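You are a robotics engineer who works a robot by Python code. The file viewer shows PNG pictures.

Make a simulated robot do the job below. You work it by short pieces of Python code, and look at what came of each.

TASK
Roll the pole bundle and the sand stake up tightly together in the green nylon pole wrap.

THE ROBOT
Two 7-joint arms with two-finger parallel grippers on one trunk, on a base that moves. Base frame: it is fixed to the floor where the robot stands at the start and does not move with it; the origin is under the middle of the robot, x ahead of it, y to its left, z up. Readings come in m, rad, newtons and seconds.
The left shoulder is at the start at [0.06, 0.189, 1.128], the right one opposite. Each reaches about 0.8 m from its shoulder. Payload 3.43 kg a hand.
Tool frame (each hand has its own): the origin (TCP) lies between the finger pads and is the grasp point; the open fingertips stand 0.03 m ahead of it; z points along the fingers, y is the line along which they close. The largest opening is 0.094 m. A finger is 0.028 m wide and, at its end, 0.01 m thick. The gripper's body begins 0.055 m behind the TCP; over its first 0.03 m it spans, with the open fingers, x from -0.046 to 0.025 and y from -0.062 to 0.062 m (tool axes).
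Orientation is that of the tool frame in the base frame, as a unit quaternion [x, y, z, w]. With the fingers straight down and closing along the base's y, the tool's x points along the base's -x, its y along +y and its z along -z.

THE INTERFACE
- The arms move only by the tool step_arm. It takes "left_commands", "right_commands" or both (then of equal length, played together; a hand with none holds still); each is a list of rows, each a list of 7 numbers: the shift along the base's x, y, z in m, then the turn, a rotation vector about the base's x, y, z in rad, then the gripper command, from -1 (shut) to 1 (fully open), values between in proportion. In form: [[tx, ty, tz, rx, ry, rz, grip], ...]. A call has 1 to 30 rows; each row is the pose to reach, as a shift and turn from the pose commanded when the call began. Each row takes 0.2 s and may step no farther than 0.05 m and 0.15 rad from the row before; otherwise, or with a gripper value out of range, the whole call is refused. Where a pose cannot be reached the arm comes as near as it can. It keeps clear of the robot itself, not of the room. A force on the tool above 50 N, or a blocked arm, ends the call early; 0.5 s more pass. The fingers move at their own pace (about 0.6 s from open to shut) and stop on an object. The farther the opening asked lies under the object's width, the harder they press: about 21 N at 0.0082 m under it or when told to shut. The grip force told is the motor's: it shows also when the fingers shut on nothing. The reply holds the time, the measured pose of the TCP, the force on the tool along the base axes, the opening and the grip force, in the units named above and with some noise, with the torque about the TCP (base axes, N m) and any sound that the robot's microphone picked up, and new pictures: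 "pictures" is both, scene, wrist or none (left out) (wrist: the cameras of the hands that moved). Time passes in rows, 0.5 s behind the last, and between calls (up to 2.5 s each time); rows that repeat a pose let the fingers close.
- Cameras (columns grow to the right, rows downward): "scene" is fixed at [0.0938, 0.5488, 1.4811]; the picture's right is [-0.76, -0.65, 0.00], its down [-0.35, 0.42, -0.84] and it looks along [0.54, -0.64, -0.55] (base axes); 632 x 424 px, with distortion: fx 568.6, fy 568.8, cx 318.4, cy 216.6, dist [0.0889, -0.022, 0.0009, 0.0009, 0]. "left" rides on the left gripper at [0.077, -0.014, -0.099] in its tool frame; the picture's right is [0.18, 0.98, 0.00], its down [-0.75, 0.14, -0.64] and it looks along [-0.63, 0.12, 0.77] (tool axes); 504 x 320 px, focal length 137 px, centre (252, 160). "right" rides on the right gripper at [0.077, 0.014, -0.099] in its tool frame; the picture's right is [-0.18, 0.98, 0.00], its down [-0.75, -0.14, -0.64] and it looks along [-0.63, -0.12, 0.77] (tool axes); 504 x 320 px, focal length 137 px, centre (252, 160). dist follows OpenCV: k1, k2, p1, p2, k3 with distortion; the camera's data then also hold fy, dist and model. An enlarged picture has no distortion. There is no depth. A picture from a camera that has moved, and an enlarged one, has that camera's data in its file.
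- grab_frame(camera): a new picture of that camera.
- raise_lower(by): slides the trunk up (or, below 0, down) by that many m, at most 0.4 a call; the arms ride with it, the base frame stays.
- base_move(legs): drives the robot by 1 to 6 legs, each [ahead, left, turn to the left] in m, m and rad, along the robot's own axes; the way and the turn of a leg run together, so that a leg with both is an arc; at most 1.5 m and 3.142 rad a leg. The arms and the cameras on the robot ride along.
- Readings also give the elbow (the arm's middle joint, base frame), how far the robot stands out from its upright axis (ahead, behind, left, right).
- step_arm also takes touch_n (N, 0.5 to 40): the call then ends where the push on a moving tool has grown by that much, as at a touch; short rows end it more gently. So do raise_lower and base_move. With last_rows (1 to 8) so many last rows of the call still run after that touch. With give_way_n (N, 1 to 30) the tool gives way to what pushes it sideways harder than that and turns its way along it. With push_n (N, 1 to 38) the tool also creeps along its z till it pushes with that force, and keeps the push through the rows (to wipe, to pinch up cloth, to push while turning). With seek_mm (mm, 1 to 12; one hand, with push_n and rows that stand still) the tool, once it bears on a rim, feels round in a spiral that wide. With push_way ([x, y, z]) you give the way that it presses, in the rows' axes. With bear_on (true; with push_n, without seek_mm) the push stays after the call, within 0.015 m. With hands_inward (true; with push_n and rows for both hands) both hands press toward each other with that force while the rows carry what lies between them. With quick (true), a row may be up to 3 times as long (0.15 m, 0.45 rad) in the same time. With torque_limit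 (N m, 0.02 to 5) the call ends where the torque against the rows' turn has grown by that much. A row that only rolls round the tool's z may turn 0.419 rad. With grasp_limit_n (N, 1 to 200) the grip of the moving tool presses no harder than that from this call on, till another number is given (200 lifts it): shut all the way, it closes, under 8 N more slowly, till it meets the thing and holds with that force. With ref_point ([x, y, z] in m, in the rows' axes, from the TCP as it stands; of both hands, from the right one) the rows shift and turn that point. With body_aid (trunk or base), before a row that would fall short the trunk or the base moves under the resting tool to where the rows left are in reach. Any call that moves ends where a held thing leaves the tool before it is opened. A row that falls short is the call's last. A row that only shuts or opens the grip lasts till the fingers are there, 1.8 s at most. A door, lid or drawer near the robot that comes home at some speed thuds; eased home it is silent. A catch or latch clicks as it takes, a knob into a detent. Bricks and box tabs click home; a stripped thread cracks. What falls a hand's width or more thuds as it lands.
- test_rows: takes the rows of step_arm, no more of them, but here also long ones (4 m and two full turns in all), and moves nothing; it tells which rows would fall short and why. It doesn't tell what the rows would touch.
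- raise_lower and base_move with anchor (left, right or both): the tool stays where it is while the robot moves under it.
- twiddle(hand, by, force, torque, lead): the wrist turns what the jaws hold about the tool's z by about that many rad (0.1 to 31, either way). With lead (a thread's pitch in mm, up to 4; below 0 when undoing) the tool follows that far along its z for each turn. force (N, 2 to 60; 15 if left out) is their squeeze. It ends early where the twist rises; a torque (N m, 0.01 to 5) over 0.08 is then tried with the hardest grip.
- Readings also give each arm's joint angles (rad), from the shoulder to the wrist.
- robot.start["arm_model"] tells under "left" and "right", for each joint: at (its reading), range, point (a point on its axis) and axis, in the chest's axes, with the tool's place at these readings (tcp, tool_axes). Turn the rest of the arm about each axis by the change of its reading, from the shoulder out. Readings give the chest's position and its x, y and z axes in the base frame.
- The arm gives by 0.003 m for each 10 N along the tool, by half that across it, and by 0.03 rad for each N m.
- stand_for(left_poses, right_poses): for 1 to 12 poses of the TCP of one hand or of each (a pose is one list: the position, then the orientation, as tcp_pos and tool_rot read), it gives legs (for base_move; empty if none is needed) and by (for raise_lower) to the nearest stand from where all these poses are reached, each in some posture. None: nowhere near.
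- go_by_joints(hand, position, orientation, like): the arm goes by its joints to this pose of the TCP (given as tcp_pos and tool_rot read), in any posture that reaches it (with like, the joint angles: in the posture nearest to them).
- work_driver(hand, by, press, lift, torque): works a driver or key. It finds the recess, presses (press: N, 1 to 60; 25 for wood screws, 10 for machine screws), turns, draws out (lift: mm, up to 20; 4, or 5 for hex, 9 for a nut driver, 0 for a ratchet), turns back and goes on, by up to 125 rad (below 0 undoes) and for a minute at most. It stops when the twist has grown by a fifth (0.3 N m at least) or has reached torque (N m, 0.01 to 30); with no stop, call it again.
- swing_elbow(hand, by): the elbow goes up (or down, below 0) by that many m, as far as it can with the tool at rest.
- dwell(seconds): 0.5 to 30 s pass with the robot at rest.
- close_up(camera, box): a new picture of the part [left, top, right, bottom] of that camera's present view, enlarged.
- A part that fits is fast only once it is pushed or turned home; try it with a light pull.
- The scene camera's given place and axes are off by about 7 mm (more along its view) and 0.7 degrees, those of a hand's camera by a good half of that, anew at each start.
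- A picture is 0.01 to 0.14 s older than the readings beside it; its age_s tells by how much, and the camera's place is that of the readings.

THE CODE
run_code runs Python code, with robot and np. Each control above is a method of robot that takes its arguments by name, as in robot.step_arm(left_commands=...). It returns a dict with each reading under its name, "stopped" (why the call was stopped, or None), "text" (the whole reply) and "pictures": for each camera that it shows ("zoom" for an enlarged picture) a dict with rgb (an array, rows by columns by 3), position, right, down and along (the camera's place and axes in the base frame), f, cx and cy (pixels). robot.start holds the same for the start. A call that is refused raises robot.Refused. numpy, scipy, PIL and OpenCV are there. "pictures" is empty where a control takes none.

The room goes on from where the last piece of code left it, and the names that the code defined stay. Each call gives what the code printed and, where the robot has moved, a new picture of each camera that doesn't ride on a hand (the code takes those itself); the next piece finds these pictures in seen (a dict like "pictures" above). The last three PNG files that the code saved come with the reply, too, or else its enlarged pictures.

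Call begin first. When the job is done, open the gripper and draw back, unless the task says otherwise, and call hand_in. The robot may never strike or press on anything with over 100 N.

Request:
begin()

```text
The code runs in /workdir/runs/start0.
time: 0.0
left_tcp_pos: [0.4552, 0.2515, 1.0625]
left_tool_rot: [0.0, 1.0, 0.0, -0.002]
left_ft_force: [-0.6, 0.1, -1.2]
left_wrist_torque: [0.02, -0.01, -0.03]
left_opening: 0.0943
left_finger_force: 0.0
left_joint angles: [0.157, 0.298, 0.253, 1.641, 0.0, 0.951, -0.157]
left_elbow: [0.2172, 0.213, 1.3989]
right_tcp_pos: [0.3235, -0.134, 1.0642]
right_tool_rot: [0.0, 1.0, 0.001, -0.001]
right_ft_force: [0.0, 0.2, 0.3]
right_wrist_torque: [0.01, -0.01, 0.02]
right_opening: 0.0939
right_finger_force: 0.1
right_joint angles: [-0.202, -0.178, 0.431, 2.063, 0.0, 0.826, 0.202]
right_elbow: [0.1061, -0.1792, 1.4301]
trunk travel left (down, up): [-0.7, 0.29]
robot x, y, heading: [-0.0005, 0.0013, -0.003]
stands out: [0.502, 0.23, 0.313, 0.266]
chest position: [0.0016, 0.0006, 1.128]
chest axes: [[1.0, 0.0, -0.0011], [0.0, 1.0, -0.0003], [0.0011, 0.0003, 1.0]]
at 0 s; pictures: scene
```

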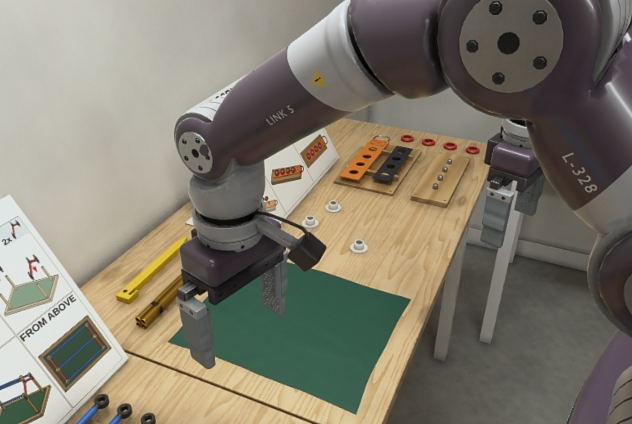

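```python
from PIL import Image
def save(p,name,scale=1):
    im=Image.fromarray(p['rgb'])
    if scale!=1: im=im.resize((im.width*scale,im.height*scale),Image.LANCZOS)
    im.save(name)
for c in ['left','right']:
    r=robot.grab_frame(camera=c)
    p=r['pictures'][c]
    save(p,c+'.png',2)
    print({k:v for k,v in p.items() if k!='rgb'})
r=robot.close_up(camera='scene',box=[80,200,440,424])
save(r['pictures']['zoom'],'z.png')
print(robot.start.keys())
print(robot.start['arm_model'])
```

```text
{'position': array([0.3782, 0.238 , 1.1611]), 'right': array([-1.825e-01,  9.832e-01, -1.000e-04]), 'down': array([0.7545, 0.1402, 0.6411]), 'along': array([ 0.6304,  0.1169, -0.7674]), 'f': 136.9, 'cx': 252.0, 'cy': 160.0, 'age_s': 0.082}
{'position': array([ 0.2471, -0.121 ,  1.1648]), 'right': array([0.1841, 0.9829, 0.    ]), 'down': array([ 0.7543, -0.1414,  0.6411]), 'along': array([ 0.6301, -0.118 , -0.7674]), 'f': 136.9, 'cx': 252.0, 'cy': 160.0, 'age_s': 0.095}
dict_keys(['stopped', 'text', 'time', 'left_tcp_pos', 'left_tool_rot', 'left_ft_force', 'left_wrist_torque', 'left_opening', 'left_finger_force', 'left_joint angles', 'left_elbow', 'right_tcp_pos', 'right_tool_rot', 'right_ft_force', 'right_wrist_torque', 'right_opening', 'right_finger_force', 'right_joint angles', 'right_elbow', 'trunk travel left (down, up)', 'robot x, y, heading', 'stands out', 'chest position', 'chest axes', 'pictures', 'arm_model'])
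{'left': {'at': [0.15621, 0.29793, 0.25272, 1.63991, 0.0, 0.95103, -0.15621], 'range': [[-2.25147, 2.25147], [-0.31416, 2.70526], [-0.45379, 1.65806], [0.03491, 2.56563], [-2.86234, 2.86234], [-2.00713, 0.95993], [-3.00197, 3.00197]], 'point': [[0.0589, 0.1886, -0.0995], [0.0588, 0.1885, 0.0005], [0.1046, 0.1957, 0.1523], [0.2157, 0.2132, 0.2696], [0.3052, 0.2273, 0.2477], [0.4533, 0.2507, 0.141], [0.4533, 0.2507, 0.071]], 'axis': [[-0.0011, -0.0003, 1.0], [-0.1556, 0.9878, 0.0001], [-0.1556, 0.9878, 0.0001], [-0.1556, 0.9878, 0.0001], [-0.8048, -0.1268, 0.5799], [-0.1556, 0.9878, 0.0001], [-0.0011, -0.0003, 1.0]], 'slides': [False, False, False, False, False, False, False], 'tcp': [0.4535, 0.2507, -0.064], 'tool_axes': [[-1.0, 0.0, -0.0011], [0.0, 1.0, 0.0003], [0.0011, 0.0003, -1.0]]}, 'right': {'at': [-0.20333, -0.17715, 0.43057, 2.0635, -0.00017, 0.82467, 0.20333], 'range': [[-2.25147, 2.25147], [-0.31416, 2.70526], [-0.45379, 1.65806], [0.03491, 2.56563], [-2.86234, 2.86234], [-2.00713, 0.95993], [-3.00197, 3.00197]], 'point': [[0.0589, -0.1891, -0.0996], [0.0588, -0.1891, 0.0004], [0.0312, -0.1948, 0.1567], [0.1029, -0.1801, 0.3017], [0.1882, -0.1625, 0.2685], [0.3206, -0.1352, 0.1438], [0.3207, -0.1352, 0.0738]], 'axis': [[0.0011, 0.0003, -1.0], [-0.2019, 0.9794, 0.0], [-0.2019, 0.9794, 0.0], [-0.2019, 0.9794, 0.0], [0.7199, 0.1484, -0.6781], [-0.2019, 0.9794, 0.0], [0.0009, 0.0002, -1.0]], 'slides': [False, False, False, False, False, False, False], 'tcp': [0.3208, -0.1351, -0.0612], 'tool_axes': [[-1.0, -0.0001, -0.0009], [-0.0001, 1.0, 0.0002], [0.0009, 0.0002, -1.0]]}}
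at 0 s; pictures: left.png, right.png, z.png
```

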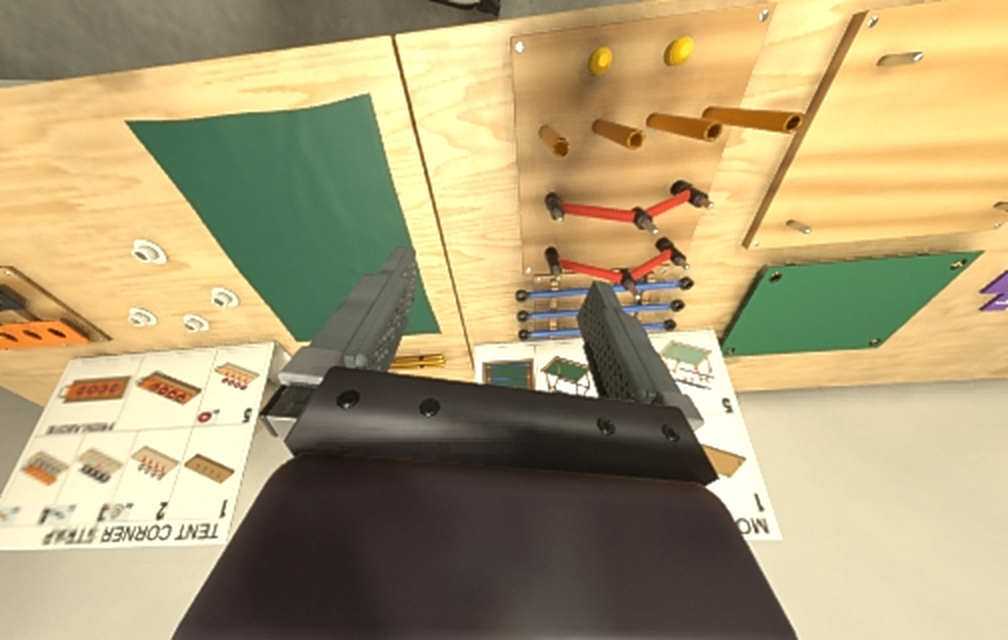

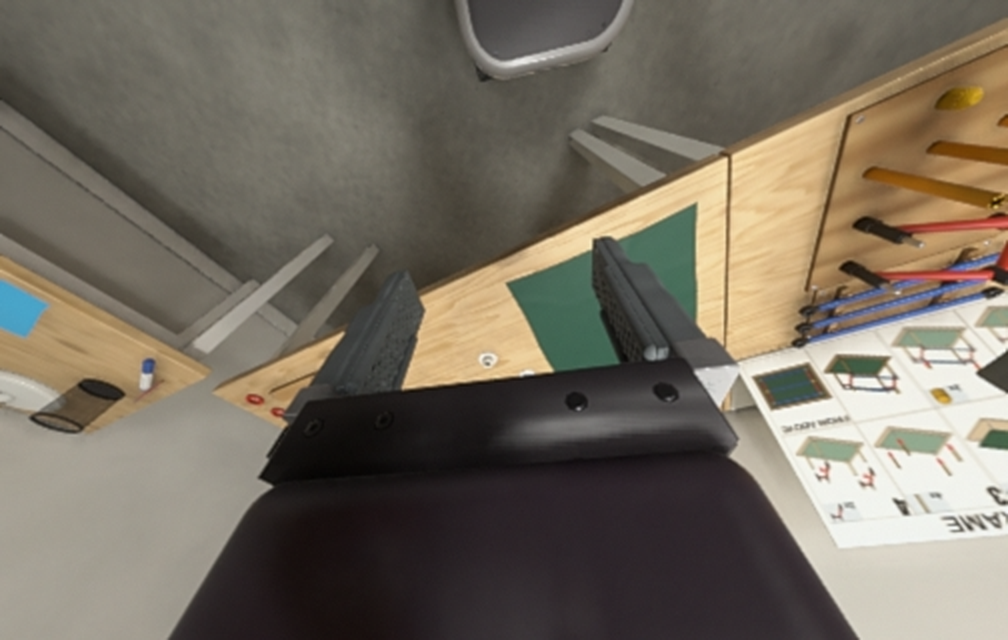

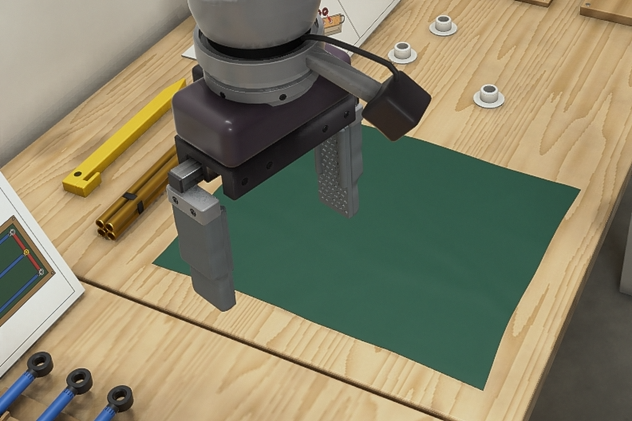

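```python
import cv2
sc=robot.start['pictures']['scene']
print({k:v for k,v in sc.items() if k!='rgb'})
def ray(p,u,v):
    if p.get('dist') is not None:
        K=np.array([[p['f'],0,p['cx']],[0,p.get('fy',p['f']),p['cy']],[0,0,1.]])
        x,y=cv2.undistortPoints(np.array([[[u,v]]],float),K,np.array(p['dist'],float))[0,0]
    else:
        x,y=(u-p['cx'])/p['f'],(v-p['cy'])/p['f']
    d=np.array(p['right'])*x+np.array(p['down'])*y+np.array(p['along'])
    return np.array(p['position']),d/np.linalg.norm(d)
def tri(rs):
    A=np.zeros((3,3));b=np.zeros(3)
    for o,d in rs:
        M=np.eye(3)-np.outer(d,d);A+=M;b+=M@o
    x=np.linalg.solve(A,b)
    return x,[np.linalg.norm(np.cross(x-o,d)) for o,d in rs]
def onz(p,u,v,z):
    o,d=ray(p,u,v);return o+d*(z-o[2])/d[2]
def proj(p,X):
    X=np.array(X,float)-p['position']
    c=np.array([X@p['right'],X@p['down'],X@p['along']])
    if p.get('dist') is not None:
        K=np.array([[p['f'],0,p['cx']],[0,p.get('fy',p['f']),p['cy']],[0,0,1.]])
        return cv2.projectPoints(c[None],np.zeros(3),np.zeros(3),K,np.array(p['dist'],float))[0][0,0]
    return np.array([p['cx']+p['f']*c[0]/c[2],p['cy']+p['f']*c[1]/c[2]])
np.set_printoptions(precision=4,suppress=True)
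pl=robot.grab_frame(camera='left')['pictures']['left'];pr=robot.grab_frame(camera='right')['pictures']['right']
print(tri([ray(sc,411,299),ray(pl,127/2,121/2),ray(pr,506/2,282/2)]))
print(tri([ray(sc,356,414),ray(pl,371/2,94/2),ray(pr,697/2,203/2)]))
print(tri([ray(sc,168,342),ray(pl,440/2,333/2)]))
print(tri([ray(sc,359,245),ray(pl,148/2,252/2),ray(pr,488/2,360/2)]))
```

```text
{'position': array([0.0938, 0.5488, 1.4811]), 'right': array([-0.7631, -0.6463,  0.    ]), 'down': array([-0.3533,  0.4172, -0.8373]), 'along': array([ 0.5411, -0.639 , -0.5467]), 'f': 568.6, 'cx': 318.4, 'cy': 216.6, 'fy': 568.8, 'dist': array([ 0.0889, -0.022 ,  0.0009,  0.0009,  0.    ]), 'model': 'radial', 'age_s': 0.091}
(array([ 0.4763, -0.1611,  0.7907]), [np.float64(0.003120186325641055), np.float64(0.002540247617418888), np.float64(0.0008492256457723949)])
(array([0.4027, 0.1041, 0.7933]), [np.float64(0.003320058428631711), np.float64(0.003061917792207164), np.float64(0.0013234148423061033)])
(array([0.7352, 0.1844, 0.7833]), [np.float64(0.004629806330611619), np.float64(0.0046298063306117725)])
(array([ 0.6423, -0.227 ,  0.7981]), [np.float64(0.0037548225059844233), np.float64(0.0024650215851596676), np.float64(0.0013199983964054158)])
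at 0 s; pictures: none, as the robot has not moved
```

```python
from scipy.spatial.transform import Rotation as Rot
S={}
def upd(r):
    S.update({k:v for k,v in r.items() if k not in('pictures',)})
    return r
upd(robot.start)
cmd={h:dict(p=np.array(robot.start[h+'_tcp_pos'],float),R=Rot.from_quat(robot.start[h+'_tool_rot']),g=1.0) for h in('left','right')}
def show(r,hs=('left','right')):
    print('stopped',r.get('stopped'),'t',r.get('time'))
    for h in hs:
        if h+'_tcp_pos' in r:
            print(h,np.array(r[h+'_tcp_pos']),np.array(r[h+'_tool_rot']),'F',r[h+'_ft_force'],'T',r[h+'_wrist_torque'],'open',r[h+'_opening'],'gf',r[h+'_finger_force'])
rows=[[-0.15*(i+1)/6,-0.13*(i+1)/6,0.03*(i+1)/6,0,0,0,1] for i in range(6)]
r=upd(robot.step_arm(left_commands=rows));print(r['text'])
r=robot.close_up(camera='scene',box=[80,180,440,424])
z1=r['pictures']['zoom'];save(z1,'z.png',2)
r=robot.close_up(camera='scene',box=[100,200,280,340])
z2=r['pictures']['zoom'];save(z2,'z2.png',2)
```

```text
time: 2.8
left_tcp_pos: [0.3038, 0.1208, 1.0905]
left_tool_rot: [0.0, 1.0, 0.0, -0.002]
left_ft_force: [1.1, 0.6, -0.7]
left_wrist_torque: [0.01, 0.0, 0.0]
left_opening: 0.0943
left_finger_force: 0.2
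left_joint angles: [-0.269, -0.176, 0.272, 2.162, 0.0, 0.885, 0.269]
left_elbow: [0.0789, 0.1843, 1.4408]
right_tcp_pos: [0.3227, -0.1352, 1.0645]
right_tool_rot: [0.0, 1.0, 0.001, -0.001]
right_ft_force: [-0.4, 1.1, 0.3]
right_wrist_torque: [0.03, 0.03, 0.01]
right_opening: 0.0939
right_finger_force: 0.0
right_joint angles: [-0.202, -0.202, 0.483, 2.035, 0.0, 0.826, 0.202]
right_elbow: [0.1051, -0.1815, 1.4289]
left joints allow a turn about the tool's z of: [3.142, -2.618]
trunk travel left (down, up): [-0.7, 0.29]
robot x, y, heading: [-0.0005, 0.0013, -0.003]
stands out: [0.371, 0.23, 0.269, 0.266]
chest position: [0.0005, -0.0005, 1.1306]
chest axes: [[1.0, 0.0, -0.0004], [0.0, 1.0, 0.0], [0.0004, 0.0, 1.0]]
at 3 s; pictures: scene, z.png, z2.png
```

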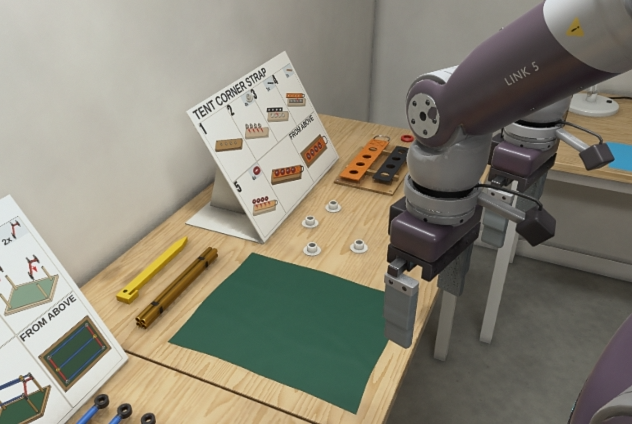

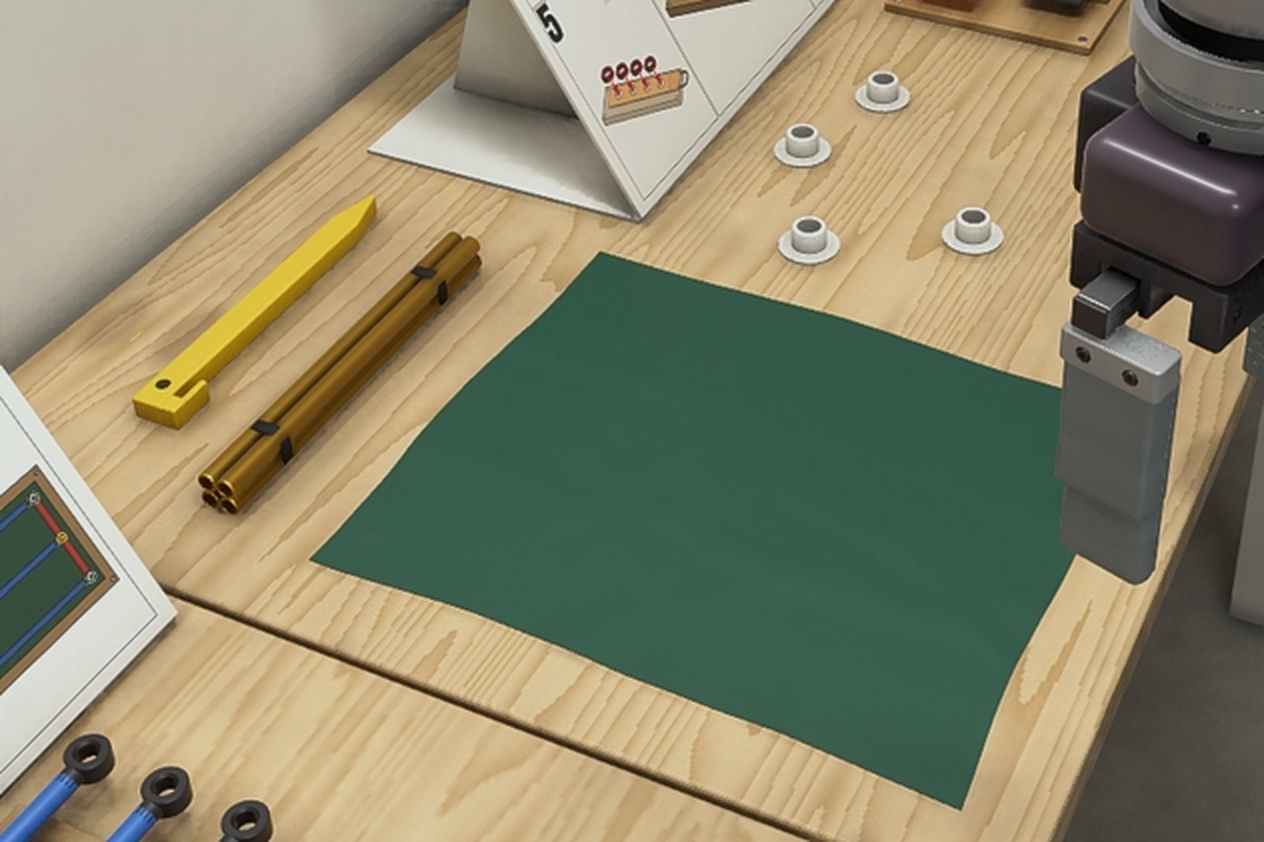

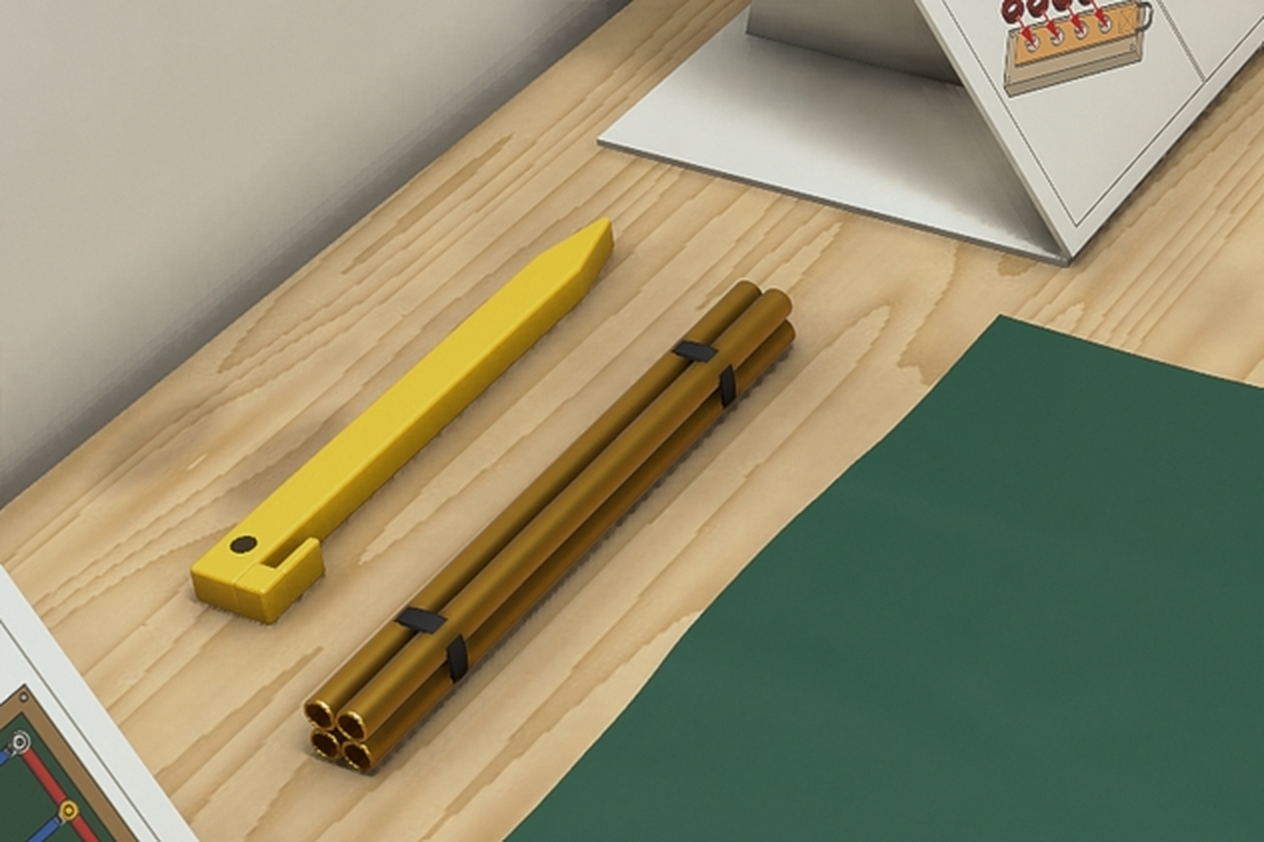

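```python
ZT=0.79
def Z(p,u,v,z=ZT,s=2): return onz(p,u/s,v/s,z)
print('cloth',Z(z1,600,252),Z(z1,311,559),Z(z1,962,809),onz(sc,411,299,ZT))
print('table front',Z(z1,1052,842),Z(z1,1245,375))
print('table seam',Z(z1,175,592),Z(z1,810,838))
print('table back',Z(z1,0,365),Z(z1,468,10))
print('card',Z(z1,369,152),Z(z1,640,220),Z(z1,175,622),Z(z1,0,795))
print('eyelets',[Z(z1,*q) for q in[(809,247),(972,238),(802,152),(882,97)]])
print('bundle near end bottom',Z(z2,326,744,ZT+.005),Z(z2,358,755,ZT+.005))
for h in(.015,.017,.019):print('top',h,Z(z2,319,714,ZT+h),Z(z2,351,725,ZT+h))
print('far end',Z(z2,781,333,ZT+.005),Z(z2,778,303,ZT+.017))
print('stake bottom',Z(z2,195,598),Z(z2,273,624),Z(z2,324,573),Z(z2,613,247))
for h in(.010,.012,.014):print('stake top',h,Z(z2,191,568,ZT+h),Z(z2,270,595,ZT+h),Z(z2,320,542,ZT+h),Z(z2,609,218,ZT+h),Z(z2,236,584,ZT+h),Z(z2,535,256,ZT+h),Z(z2,575,270,ZT+h))
```

```text
cloth [ 0.7947 -0.0712  0.79  ] [0.7238 0.1893 0.79  ] [0.4001 0.1027 0.79  ] [ 0.4733 -0.1591  0.79  ]
table front [0.3621 0.0918 0.79  ] [ 0.4527 -0.2172  0.79  ]
table seam [0.7551 0.2436 0.79  ] [0.4391 0.1545 0.79  ]
table back [0.9679 0.2084 0.79  ] [ 1.0689 -0.2094  0.79  ]
card [ 0.98   -0.0509  0.79  ] [ 0.7995 -0.1088  0.79  ] [0.7392 0.2545 0.79  ] [0.7128 0.3583 0.79  ]
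eyelets [array([ 0.7053, -0.1533,  0.79  ]), array([ 0.6381, -0.2218,  0.79  ]), array([ 0.7736, -0.2257,  0.79  ]), array([ 0.776, -0.308,  0.79 ])]
bundle near end bottom [0.7896 0.1988 0.795 ] [0.7789 0.1956 0.795 ]
top 0.015 [0.7911 0.198  0.805 ] [0.7805 0.1948 0.805 ]
top 0.017 [0.7891 0.199  0.807 ] [0.7785 0.1959 0.807 ]
top 0.019 [0.787  0.2001 0.809 ] [0.7764 0.1969 0.809 ]
far end [ 0.8382 -0.0133  0.795 ] [ 0.8384 -0.0138  0.807 ]
stake bottom [0.8776 0.1846 0.79  ] [0.8497 0.1762 0.79  ] [0.8576 0.1527 0.79  ] [ 0.9253 -0.0127  0.79  ]
stake top 0.01 [0.8789 0.1829 0.8   ] [0.8504 0.1747 0.8   ] [0.8594 0.1508 0.8   ] [ 0.928  -0.0147  0.8   ] [0.8623 0.1784 0.8   ] [0.9293 0.0159 0.8   ] [0.9125 0.0122 0.8   ]
stake top 0.012 [0.8766 0.184  0.802 ] [0.8482 0.1758 0.802 ] [0.8572 0.152  0.802 ] [ 0.9255 -0.013   0.802 ] [0.8601 0.1795 0.802 ] [0.9269 0.0174 0.802 ] [0.9101 0.0138 0.802 ]
stake top 0.014 [0.8743 0.1851 0.804 ] [0.846  0.1769 0.804 ] [0.855  0.1532 0.804 ] [ 0.9231 -0.0113  0.804 ] [0.8578 0.1806 0.804 ] [0.9244 0.019  0.804 ] [0.9077 0.0153 0.804 ]
at 3 s; pictures: none, as the robot has not moved
```

```python
r=robot.close_up(camera='right',box=[180,0,400,140]);zr=r['pictures']['zoom'];save(zr,'z.png',2)
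pl=robot.grab_frame(camera='left')['pictures']['left'];save(pl,'left.png',2)
r=robot.close_up(camera='scene',box=[380,200,632,424]);zs=r['pictures']['zoom'];save(zs,'z2.png',2)
print(zr['rgb'].shape)
```

```text
(320, 504, 3)
at 3 s; pictures: z.png, left.png, z2.png
```

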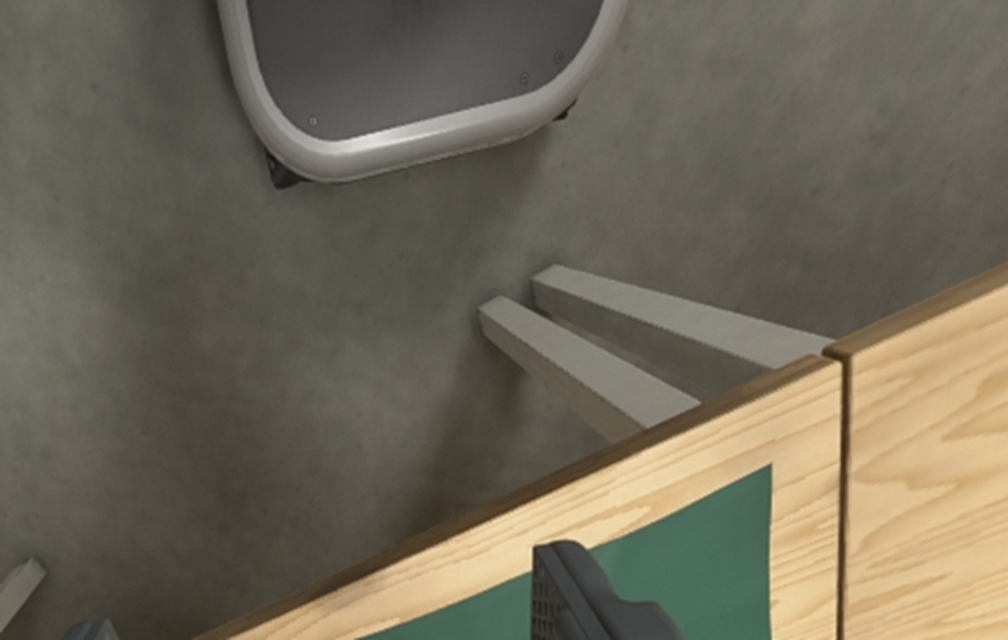

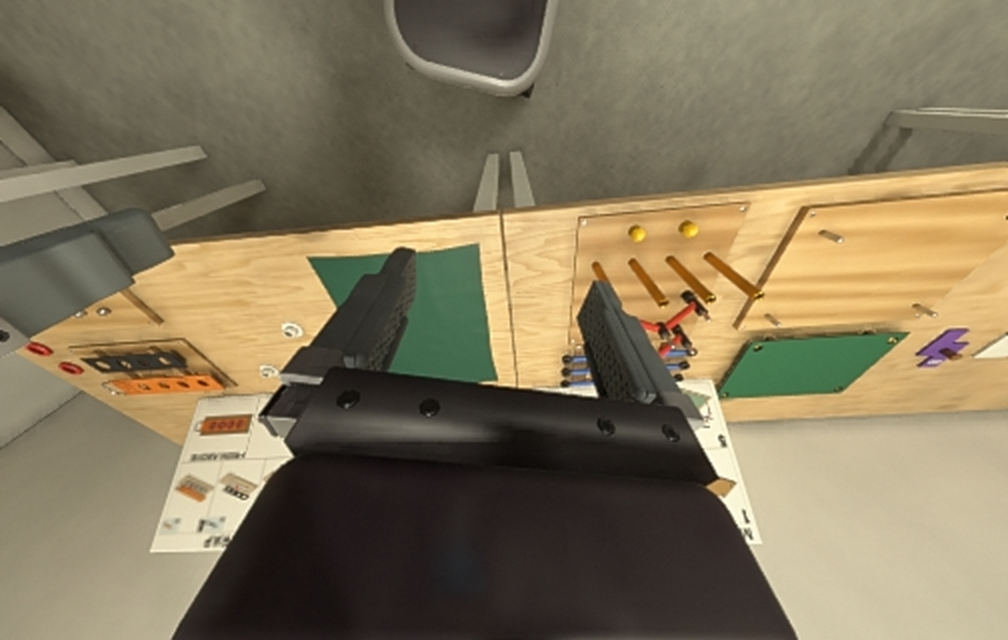

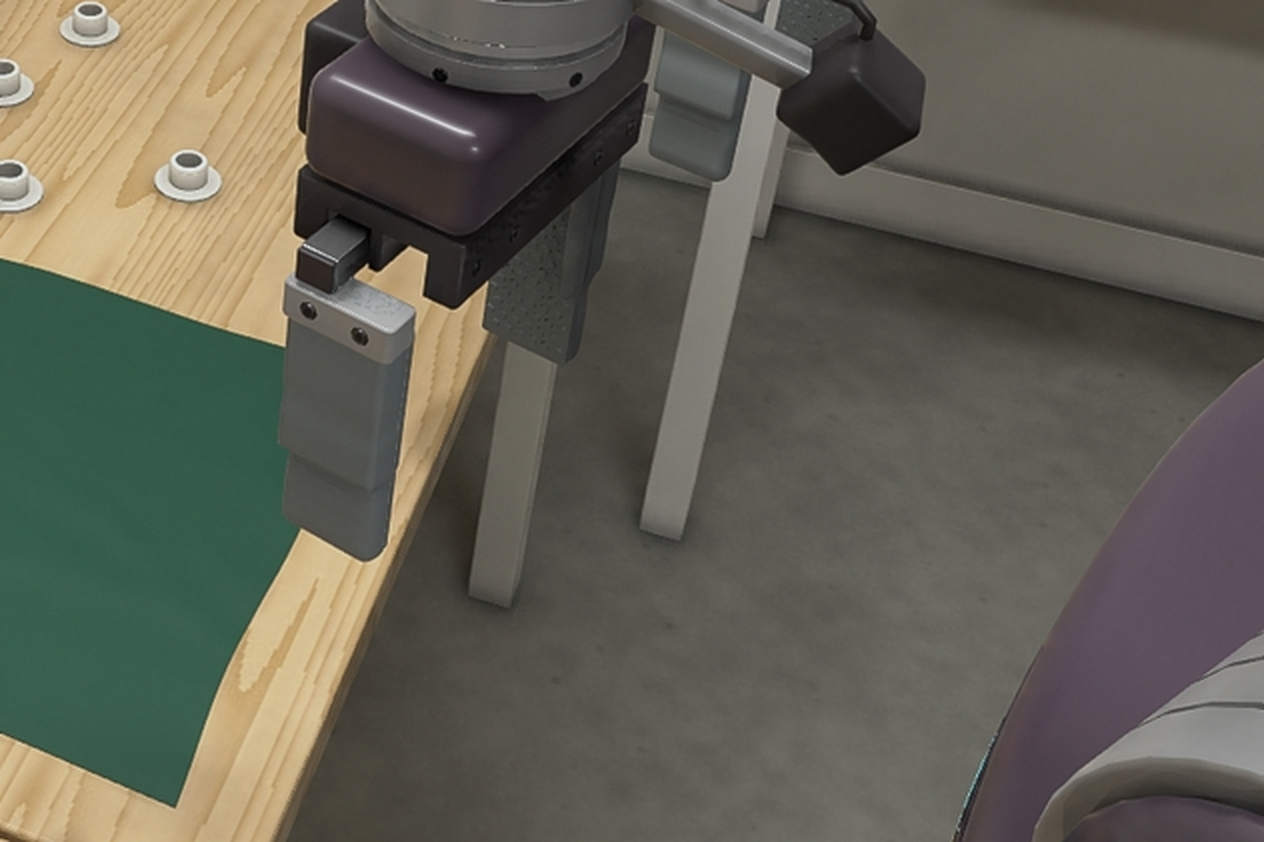

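```python
A=np.radians(15.5)
U=np.array([np.cos(A),np.sin(A),0]);V=np.array([-np.sin(A),np.cos(A),0]);W=np.array([0,0,1.])
def T(X): X=np.array(X);return np.array([X@U,X@V,X[2]])
def B(u,v,z): return U*u+V*v+W*z
print('legs',[T(Z(zr,*q,z=0)) for q in[(480,306),(500,296),(533,276),(555,265)]],[T(Z(pl,*q,z=0)) for q in[(488,153),(499,153),(510,152),(521,151),(263,180),(205,150)]])
for z in(0.0,0.1,0.2,0.3):print('base',z,[Z(zr,*q,z=z) for q in[(285,188),(330,183),(565,118),(217,5),(628,5)]])
print('cloth',[T(x) for x in(Z(z1,600,252),Z(z1,311,559),Z(z1,962,809),onz(sc,411,299,ZT))])
print('table front',T(Z(z1,1052,842)),T(Z(z1,1245,375)))
print('seam',T(Z(z1,175,592)),T(Z(z1,810,838)))
print('back',T(Z(z1,0,365)),T(Z(z1,468,10)))
print('card',[T(Z(z1,*q)) for q in[(369,152),(640,220),(175,622),(0,795)]])
print('eyelets',[T(Z(z1,*q)) for q in[(809,247),(972,238),(802,152),(882,97)]])
print('bundle',T([0.784,0.197,0.8]),T([0.8435,-0.012,0.8]))
print('stake',T([0.869,0.181,0.8]),T([0.927,-0.014,0.8]))
# card top
print(tri([ray(seen['scene'],187,109),ray(pl,400/2,550/2)]))
AM=robot.start['arm_model']
def fk(h,q):
    m=AM[h];R=np.eye(3);t=np.zeros(3);pts=[]
    for i in range(7):
        a=np.array(m['axis'][i]);a=a/np.linalg.norm(a);p=np.array(m['point'][i])
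        pts.append(R@p+t)
        Ri=Rot.from_rotvec(a*(q[i]-m['at'][i])).as_matrix()
        t=t+R@(p-Ri@p);R=R@Ri
    return R@np.array(m['tcp'])+t,R@np.array(m['tool_axes']).T,pts
print(fk('left',S['left_joint angles'])[:2],S['left_tcp_pos'],S['chest position'])
```

```text
legs [array([ 0.4092, -0.0291,  0.    ]), array([0.4104, 0.0023, 0.    ]), array([0.408, 0.054, 0.   ]), array([0.4093, 0.0869, 0.    ])] [array([ 0.4195, -0.0305,  0.    ]), array([0.4231, 0.0106, 0.    ]), array([0.4234, 0.052 , 0.    ]), array([0.4237, 0.0933, 0.    ]), array([ 0.4348, -0.9324,  0.    ]), array([ 0.3193, -1.0817,  0.    ])]
base 0.0 [array([ 0.2122, -0.1835,  0.    ]), array([ 0.2186, -0.1203,  0.    ]), array([0.2123, 0.1996, 0.    ]), array([ 0.0308, -0.2267,  0.    ]), array([0.1243, 0.2705, 0.    ])]
base 0.1 [array([ 0.2151, -0.1782,  0.1   ]), array([ 0.221 , -0.1204,  0.1   ]), array([0.2152, 0.172 , 0.1   ]), array([ 0.0492, -0.2177,  0.1   ]), array([0.1347, 0.2369, 0.1   ])]
base 0.2 [array([ 0.2179, -0.1729,  0.2   ]), array([ 0.2233, -0.1205,  0.2   ]), array([0.218 , 0.1445, 0.2   ]), array([ 0.0677, -0.2087,  0.2   ]), array([0.1451, 0.2032, 0.2   ])]
base 0.3 [array([ 0.2208, -0.1675,  0.3   ]), array([ 0.2256, -0.1206,  0.3   ]), array([0.2209, 0.1169, 0.3   ]), array([ 0.0861, -0.1997,  0.3   ]), array([0.1555, 0.1696, 0.3   ])]
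cloth [array([ 0.7468, -0.281 ,  0.79  ]), array([ 0.748, -0.011,  0.79 ]), array([ 0.413, -0.008,  0.79 ]), array([ 0.4136, -0.2798,  0.79  ])]
table front [ 0.3734 -0.0083  0.79  ] [ 0.3781 -0.3303  0.79  ]
seam [0.7928 0.033  0.79  ] [0.4644 0.0315 0.79  ]
back [ 0.9884 -0.0579  0.79  ] [ 0.9741 -0.4874  0.79  ]
card [array([ 0.9307, -0.311 ,  0.79  ]), array([ 0.7413, -0.3185,  0.79  ]), array([0.7803, 0.0477, 0.79  ]), array([0.7826, 0.1548, 0.79  ])]
eyelets [array([ 0.6387, -0.3362,  0.79  ]), array([ 0.5557, -0.3843,  0.79  ]), array([ 0.6851, -0.4243,  0.79  ]), array([ 0.6654, -0.5042,  0.79  ])]
bundle [ 0.8081 -0.0197  0.8   ] [ 0.8096 -0.237   0.8   ]
stake [ 0.8858 -0.0578  0.8   ] [ 0.8895 -0.2612  0.8   ]
(array([0.8034, 0.0404, 1.1099]), [np.float64(0.0194763476715251), np.float64(0.01947634767152495)])
(array([ 0.3025,  0.1214, -0.0381]), array([[-1.    , -0.    , -0.0003],
       [-0.    ,  1.    ,  0.0007],
       [ 0.0003,  0.0007, -1.    ]])) [0.3038, 0.1208, 1.0905] [0.0005, -0.0005, 1.1306]
at 3 s; pictures: none, as the robot has not moved
```

```python
from scipy.spatial.transform import Slerp
def sync(hs=('left','right')):
    for h in hs:
        cmd[h]['p']=np.array(S[h+'_tcp_pos'],float);cmd[h]['R']=Rot.from_quat(S[h+'_tool_rot'])
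sync()
def g_of(w): return float(np.clip(w/0.094*2-1,-1,1))
def play(seqs,quiet=False,test=False,**kw):
    """seqs: {hand:[(p,R,g),...]} absolute poses, one per row"""
    n=len(next(iter(seqs.values())));r=None
    for i0 in range(0,n,30):
        args={}
        for h,s in seqs.items():
            args[h+'_commands']=[[*map(float,p-cmd[h]['p']),*map(float,(R*cmd[h]['R'].inv()).as_rotvec()),float(g)] for p,R,g in s[i0:i0+30]]
        if test:
            print(robot.test_rows(**args)['text']);return
        r=upd(robot.step_arm(**args,**kw))
        for h,s in seqs.items():
            p,R,g=s[i0:i0+30][-1];cmd[h].update(p=np.array(p),R=R,g=g)
        if r['stopped']:
            sync(list(seqs));print('STOPPED',r['stopped']);break
        for h in seqs:
            e=np.linalg.norm(np.array(r[h+'_tcp_pos'])-cmd[h]['p']);ea=(Rot.from_quat(r[h+'_tool_rot'])*cmd[h]['R'].inv()).magnitude()
            if e>0.005 or ea>0.04: print('DEVIATION',h,round(e,4),round(ea,3),[l for l in r['text'].split('\n') if 'short' in l or 'reach' in l])
    if not quiet: showT(r,list(seqs))
    return r
def showT(r,hs=('left','right')):
    for h in hs:
        R=Rot.from_quat(r[h+'_tool_rot']).as_matrix()
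        print(h,'uvz',T(r[h+'_tcp_pos']),'z',T(R[:,2]).round(3),'y',T(R[:,1]).round(3),'F',T(r[h+'_ft_force']).round(1),'open',r[h+'_opening'],'gf',r[h+'_finger_force'])
def move(tg,step=0.03,astep=0.12,hold=0,n=None,**kw):
    """tg: {hand:(p,R,g)}; None keeps"""
    full={}
    for h,(p,R,g) in tg.items():
        full[h]=(cmd[h]['p'] if p is None else np.array(p,float),cmd[h]['R'] if R is None else R,cmd[h]['g'] if g is None else g)
    if n is None:
        n=max(1,*[int(np.ceil(max(np.linalg.norm(p-cmd[h]['p'])/step,(R*cmd[h]['R'].inv()).magnitude()/astep))) for h,(p,R,g) in full.items()])
    seqs={}
    for h,(p,R,g) in full.items():
        rv=(R*cmd[h]['R'].inv()).as_rotvec()
        seqs[h]=[(cmd[h]['p']+(p-cmd[h]['p'])*(i+1)/n,Rot.from_rotvec(rv*(i+1)/n)*cmd[h]['R'],g) for i in range(n)]+[(p,R,g)]*hold
    return play(seqs,**kw)
RD=Rot.from_quat([0,1,0,0])
def Rz(a): return Rot.from_rotvec([0,0,np.radians(a)])
r=move({'left':([0.36,0.12,1.09],Rz(-90)*RD,1)})
print(r['left_joint angles'])
pl=robot.grab_frame(camera='left')['pictures']['left'];save(pl,'left.png',2)
```

```text
left uvz [0.38   0.0195 1.0934] z [-0.002 -0.004 -1.   ] y [ 0.964 -0.266 -0.001] F [ 0.1  0.7 -0.3] open 0.0943 gf 0.0
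[-0.222, -0.005, 0.264, 1.977, 0.005, 0.904, -1.349]
at 7 s; pictures: scene, left.png
```

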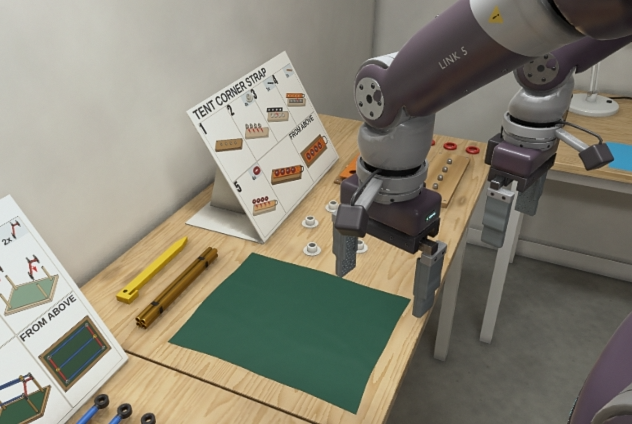

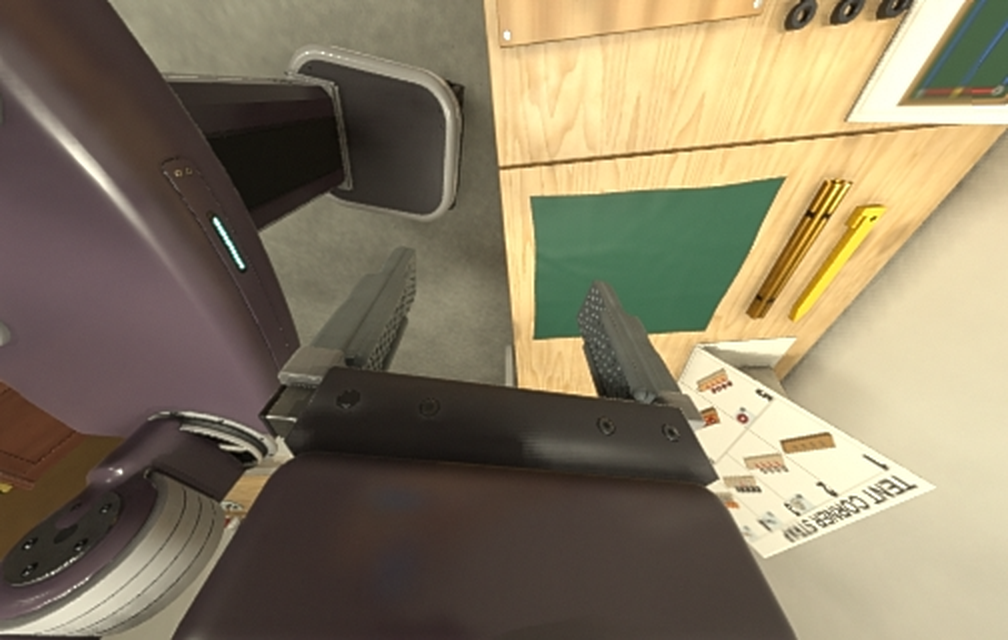

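```python
pl1=pl
r=move({'left':([0.40,0.05,0.90],Rz(-90)*RD,1)})
pl=robot.grab_frame(camera='left')['pictures']['left'];save(pl,'left.png',2)
print(pl1['position'],pl['position'],S['chest position'])
```

```text
left uvz [ 0.3999 -0.0595  0.901 ] z [-0.004 -0.    -1.   ] y [ 0.964 -0.265 -0.004] F [ 0.2  0.6 -0.9] open 0.0943 gf 0.1
[0.3445 0.1986 1.192 ] [0.3851 0.1277 1.0013] [0.0018, 0.0002, 1.1342]
at 9 s; pictures: scene, left.png
```

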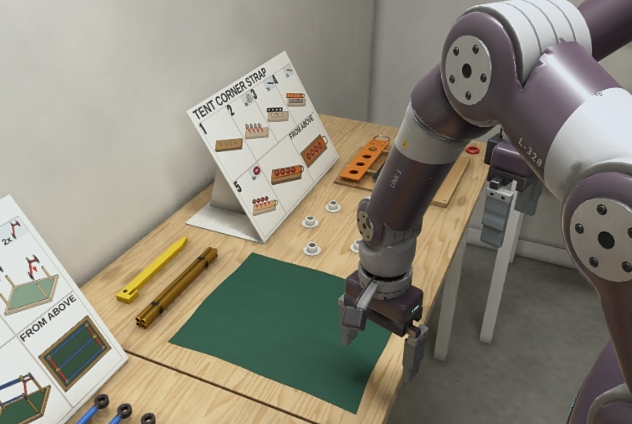

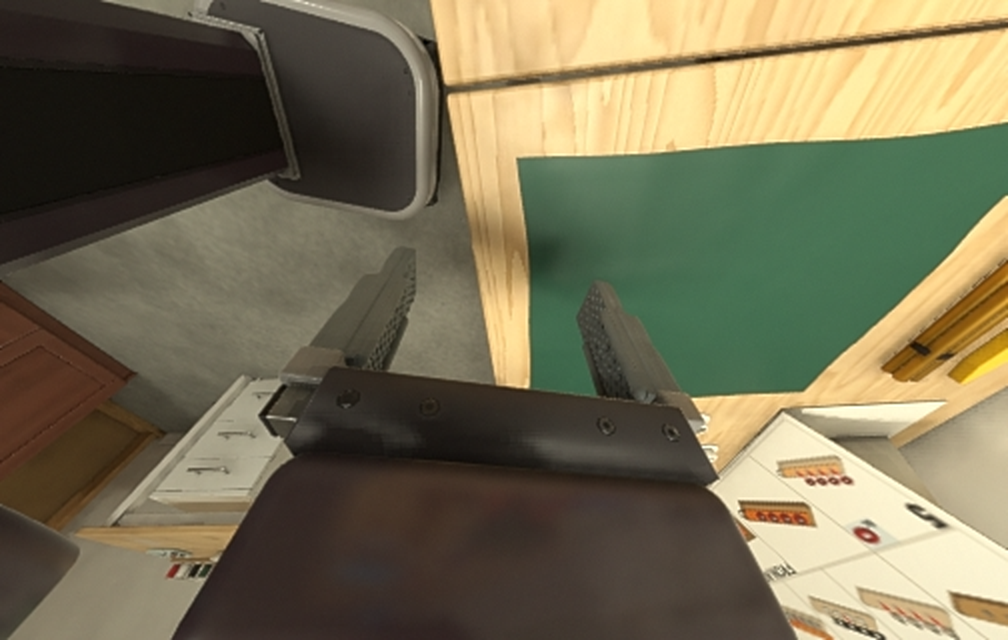

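```python
for q in[(214,218),(243,270),(228,244),(165,80),(258,233),(297,345)]:
    o,d=ray(pl1,q[0]/2,q[1]/2);print(q,'y=0:',o+d*(-o[1]/d[1]),'x=.12:',o+d*(0.12-o[0])/d[0])
for v in(100,300,400,500):
    o,d=ray(pl,0,v/2);print(v,o+d*(0.13-o[0])/d[0],o+d*(0.0-o[0])/d[0])
print('column foot',Z(pl,262,30,z=0.25),Z(pl,298,178,z=0.25))
r=move({'left':([0.40,0.10,1.0],None,1)})
from scipy.optimize import least_squares
def ik(h,p,R,q0=None,tries=6):
    m=AM[h];lo,hi=np.array(m['range']).T;best=None;Rm=R.as_matrix()
    rng=np.random.default_rng(0)
    for t in range(tries):
        q=np.clip(np.array(q0 if q0 is not None else m['at'])+(0 if t==0 else rng.normal(0,.4,7)),lo+.02,hi-.02)
        def f(q):
            pp,RR,_=fk(h,q);return np.r_[pp-p,0.2*Rot.from_matrix(RR@Rm.T).as_rotvec()]
        s=least_squares(f,q,bounds=(lo+.01,hi-.01),max_nfev=60)
        e=np.linalg.norm(s.fun)
        if best is None or e<best[0]:best=(e,s.x)
        if e<5e-4:break
    return best
def Rloc(h,th,flip=False):
    # robot-aligned frame; th>0: body leans to the robot, fingers point ahead
    s=-1 if h=='left' else 1
    if flip:s=-s
    return Rot.from_rotvec([0,-np.radians(th),0])*Rz(90*s)*RD
for h,y in(('left',.075),('right',-.075)):
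  for zc in(1.05,1.13,1.25):
    for x,th in[(.59,0),(.55,0),(.55,-20),(.5,-20),(.45,-30),(.5,70),(.4,70),(.4,-30)]:
        e,q=ik(h,np.array([x,y,0.825-zc]),Rloc(h,th),tries=2)
        print(h,zc,x,th,round(e,4),q.round(2))
  break
```

```text
(214, 218) y=0: [-0.0064 -0.      0.8311] x=.12: [0.12   0.0715 0.9611]
(243, 270) y=0: [0.0961 0.     0.9328] x=.12: [0.12   0.0191 0.9578]
(228, 244) y=0: [0.0495 0.     0.8872] x=.12: [0.12   0.0474 0.96  ]
(165, 80) y=0: [-0.8294  0.     -0.0827] x=.12: [0.12   0.1606 0.9482]
(258, 233) y=0: [0.059  0.     0.8507] x=.12: [0.12   0.0424 0.9236]
(297, 345) y=0: [0.2007 0.     1.0263] x=.12: [ 0.12   -0.1114  0.9333]
100 [0.13   0.0752 0.8223] [0.     0.0485 0.7311]
300 [ 0.13   -0.0103  0.8814] [ 0.     -0.0806  0.8203]
400 [ 0.13   -0.0572  0.9138] [ 0.     -0.1514  0.8692]
500 [ 0.13   -0.1072  0.9484] [ 0.     -0.2269  0.9215]
column foot [-0.0884  0.1266  0.25  ] [-0.0954 -0.1357  0.25  ]
left uvz [ 0.4137 -0.0098  1.0029] z [-0.002 -0.004 -1.   ] y [ 0.964 -0.266 -0.001] F [-0.3  0.6 -0.1] open 0.0943 gf 0.1
left 1.05 0.59 0 0.0003 [-0.21  1.23 -0.22  1.18  0.    0.95 -1.36]
left 1.05 0.55 0 0.0 [-0.23  1.   -0.    1.34  0.    0.8  -1.34]
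left 1.05 0.55 -20 0.0456 [-0.2   1.16 -0.22  1.39  0.08  0.95 -1.41]
left 1.05 0.5 -20 0.0263 [-0.22  1.09 -0.22  1.54  0.09  0.95 -1.41]
left 1.05 0.45 -30 0.038 [-0.23  1.05 -0.22  1.71  0.14  0.95 -1.43]
left 1.05 0.5 70 0.0 [-0.43  0.28  1.36  1.36  0.46 -1.09 -1.64]
left 1.05 0.4 70 0.0 [-0.65  0.65  0.81  2.07  0.61 -1.54 -1.34]
left 1.05 0.4 -30 0.019 [-0.25  1.   -0.22  1.83  0.15  0.95 -1.43]
left 1.13 0.59 0 0.0 [-0.21  1.19  0.29  0.75  0.    0.91 -1.36]
left 1.13 0.55 0 0.0 [-0.23  1.05  0.3   1.07  0.    0.72 -1.34]
left 1.13 0.55 -20 0.0349 [-0.2   1.37 -0.22  1.22  0.08  0.95 -1.42]
left 1.13 0.5 -20 0.0138 [-0.22  1.32 -0.22  1.37  0.09  0.95 -1.41]
left 1.13 0.45 -30 0.024 [-0.23  1.28 -0.22  1.54  0.14  0.95 -1.44]
left 1.13 0.5 70 0.0 [-0.43  0.54  1.54  0.93  0.45 -1.1  -1.63]
left 1.13 0.4 70 0.049 [-0.62  0.19  1.65  1.25 -2.46  0.95  1.51]
left 1.13 0.4 -30 0.0035 [-0.25  1.25 -0.22  1.66  0.15  0.95 -1.44]
left 1.25 0.59 0 0.0 [-0.21  1.72  0.01  0.51  0.    0.91 -1.36]
left 1.25 0.55 0 0.0 [-0.23  1.49  0.08  0.94  0.    0.63 -1.34]
left 1.25 0.55 -20 0.0335 [-0.2   1.72 -0.22  0.88  0.08  0.95 -1.42]
left 1.25 0.5 -20 0.0099 [-0.22  1.68 -0.22  1.03  0.09  0.95 -1.41]
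left 1.25 0.45 -30 0.0181 [-0.23  1.64 -0.22  1.2   0.14  0.95 -1.44]
left 1.25 0.5 70 0.0 [-0.43  1.27  1.02  0.89  0.42 -1.25 -1.55]
left 1.25 0.4 70 0.0 [-0.65  1.48  0.64  1.48  0.61 -1.59 -1.3 ]
left 1.25 0.4 -30 0.0001 [-0.25  1.4   0.24  1.07  0.15  0.95 -1.44]
at 10 s; pictures: scene
```

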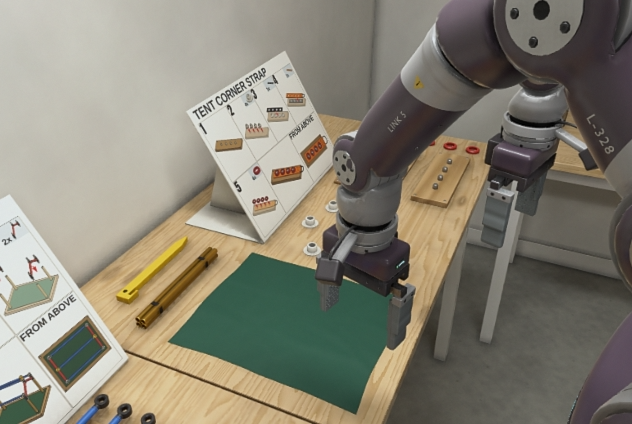

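```python
r=move({'left':([0.36,0.16,1.07],None,1)},quiet=True)
r=upd(robot.base_move(legs=[[0,0,0.2735],[0,-0.31,0],[0.12,0,0]]));print(r['text']);sync()
print(T([*S['robot x, y, heading'][:2],0]))
print({k:v for k,v in r['pictures']['scene'].items() if k!='rgb'})
pl=robot.grab_frame(camera='left')['pictures']['left'];save(pl,'left.png',2)
pr=robot.grab_frame(camera='right')['pictures']['right'];save(pr,'right.png',2)
```

```text
time: 15.7
left_tcp_pos: [0.5064, -0.0181, 1.0728]
left_tool_rot: [0.605, 0.796, -0.001, 0.001]
left_ft_force: [-0.1, -0.1, 1.0]
left_wrist_torque: [0.01, -0.01, -0.01]
left_opening: 0.0943
left_finger_force: 0.1
left_joint angles: [-0.089, -0.01, 0.312, 2.007, 0.005, 0.834, -1.482]
left_elbow: [0.2848, -0.0564, 1.4344]
right_tcp_pos: [0.5469, -0.3131, 1.0657]
right_tool_rot: [-0.133, 0.991, -0.001, -0.001]
right_ft_force: [0.0, 0.6, -0.8]
right_wrist_torque: [-0.02, -0.03, 0.01]
right_opening: 0.0939
right_finger_force: 0.0
right_joint angles: [-0.202, -0.197, 0.49, 2.037, 0.0, 0.812, 0.202]
right_elbow: [0.3515, -0.4115, 1.4336]
trunk travel left (down, up): [-0.707, 0.283]
robot x, y, heading: [0.1979, -0.2641, 0.265]
stands out: [0.423, 0.264, 0.266, 0.266]
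chest position: [0.2004, -0.2682, 1.1333]
chest axes: [[0.9645, 0.2641, -0.0004], [-0.2641, 0.9645, -0.0001], [0.0004, 0.0002, 1.0]]
[ 0.1201 -0.3074  0.    ]
{'position': array([0.0938, 0.5488, 1.4811]), 'right': array([-0.7631, -0.6463,  0.    ]), 'down': array([-0.3533,  0.4172, -0.8373]), 'along': array([ 0.5411, -0.639 , -0.5467]), 'f': 568.6, 'cx': 318.4, 'cy': 216.6, 'fy': 568.8, 'dist': array([ 0.0889, -0.022 ,  0.0009,  0.0009,  0.    ]), 'model': 'radial', 'age_s': 0.082}
at 16 s; pictures: scene, left.png, right.png
```

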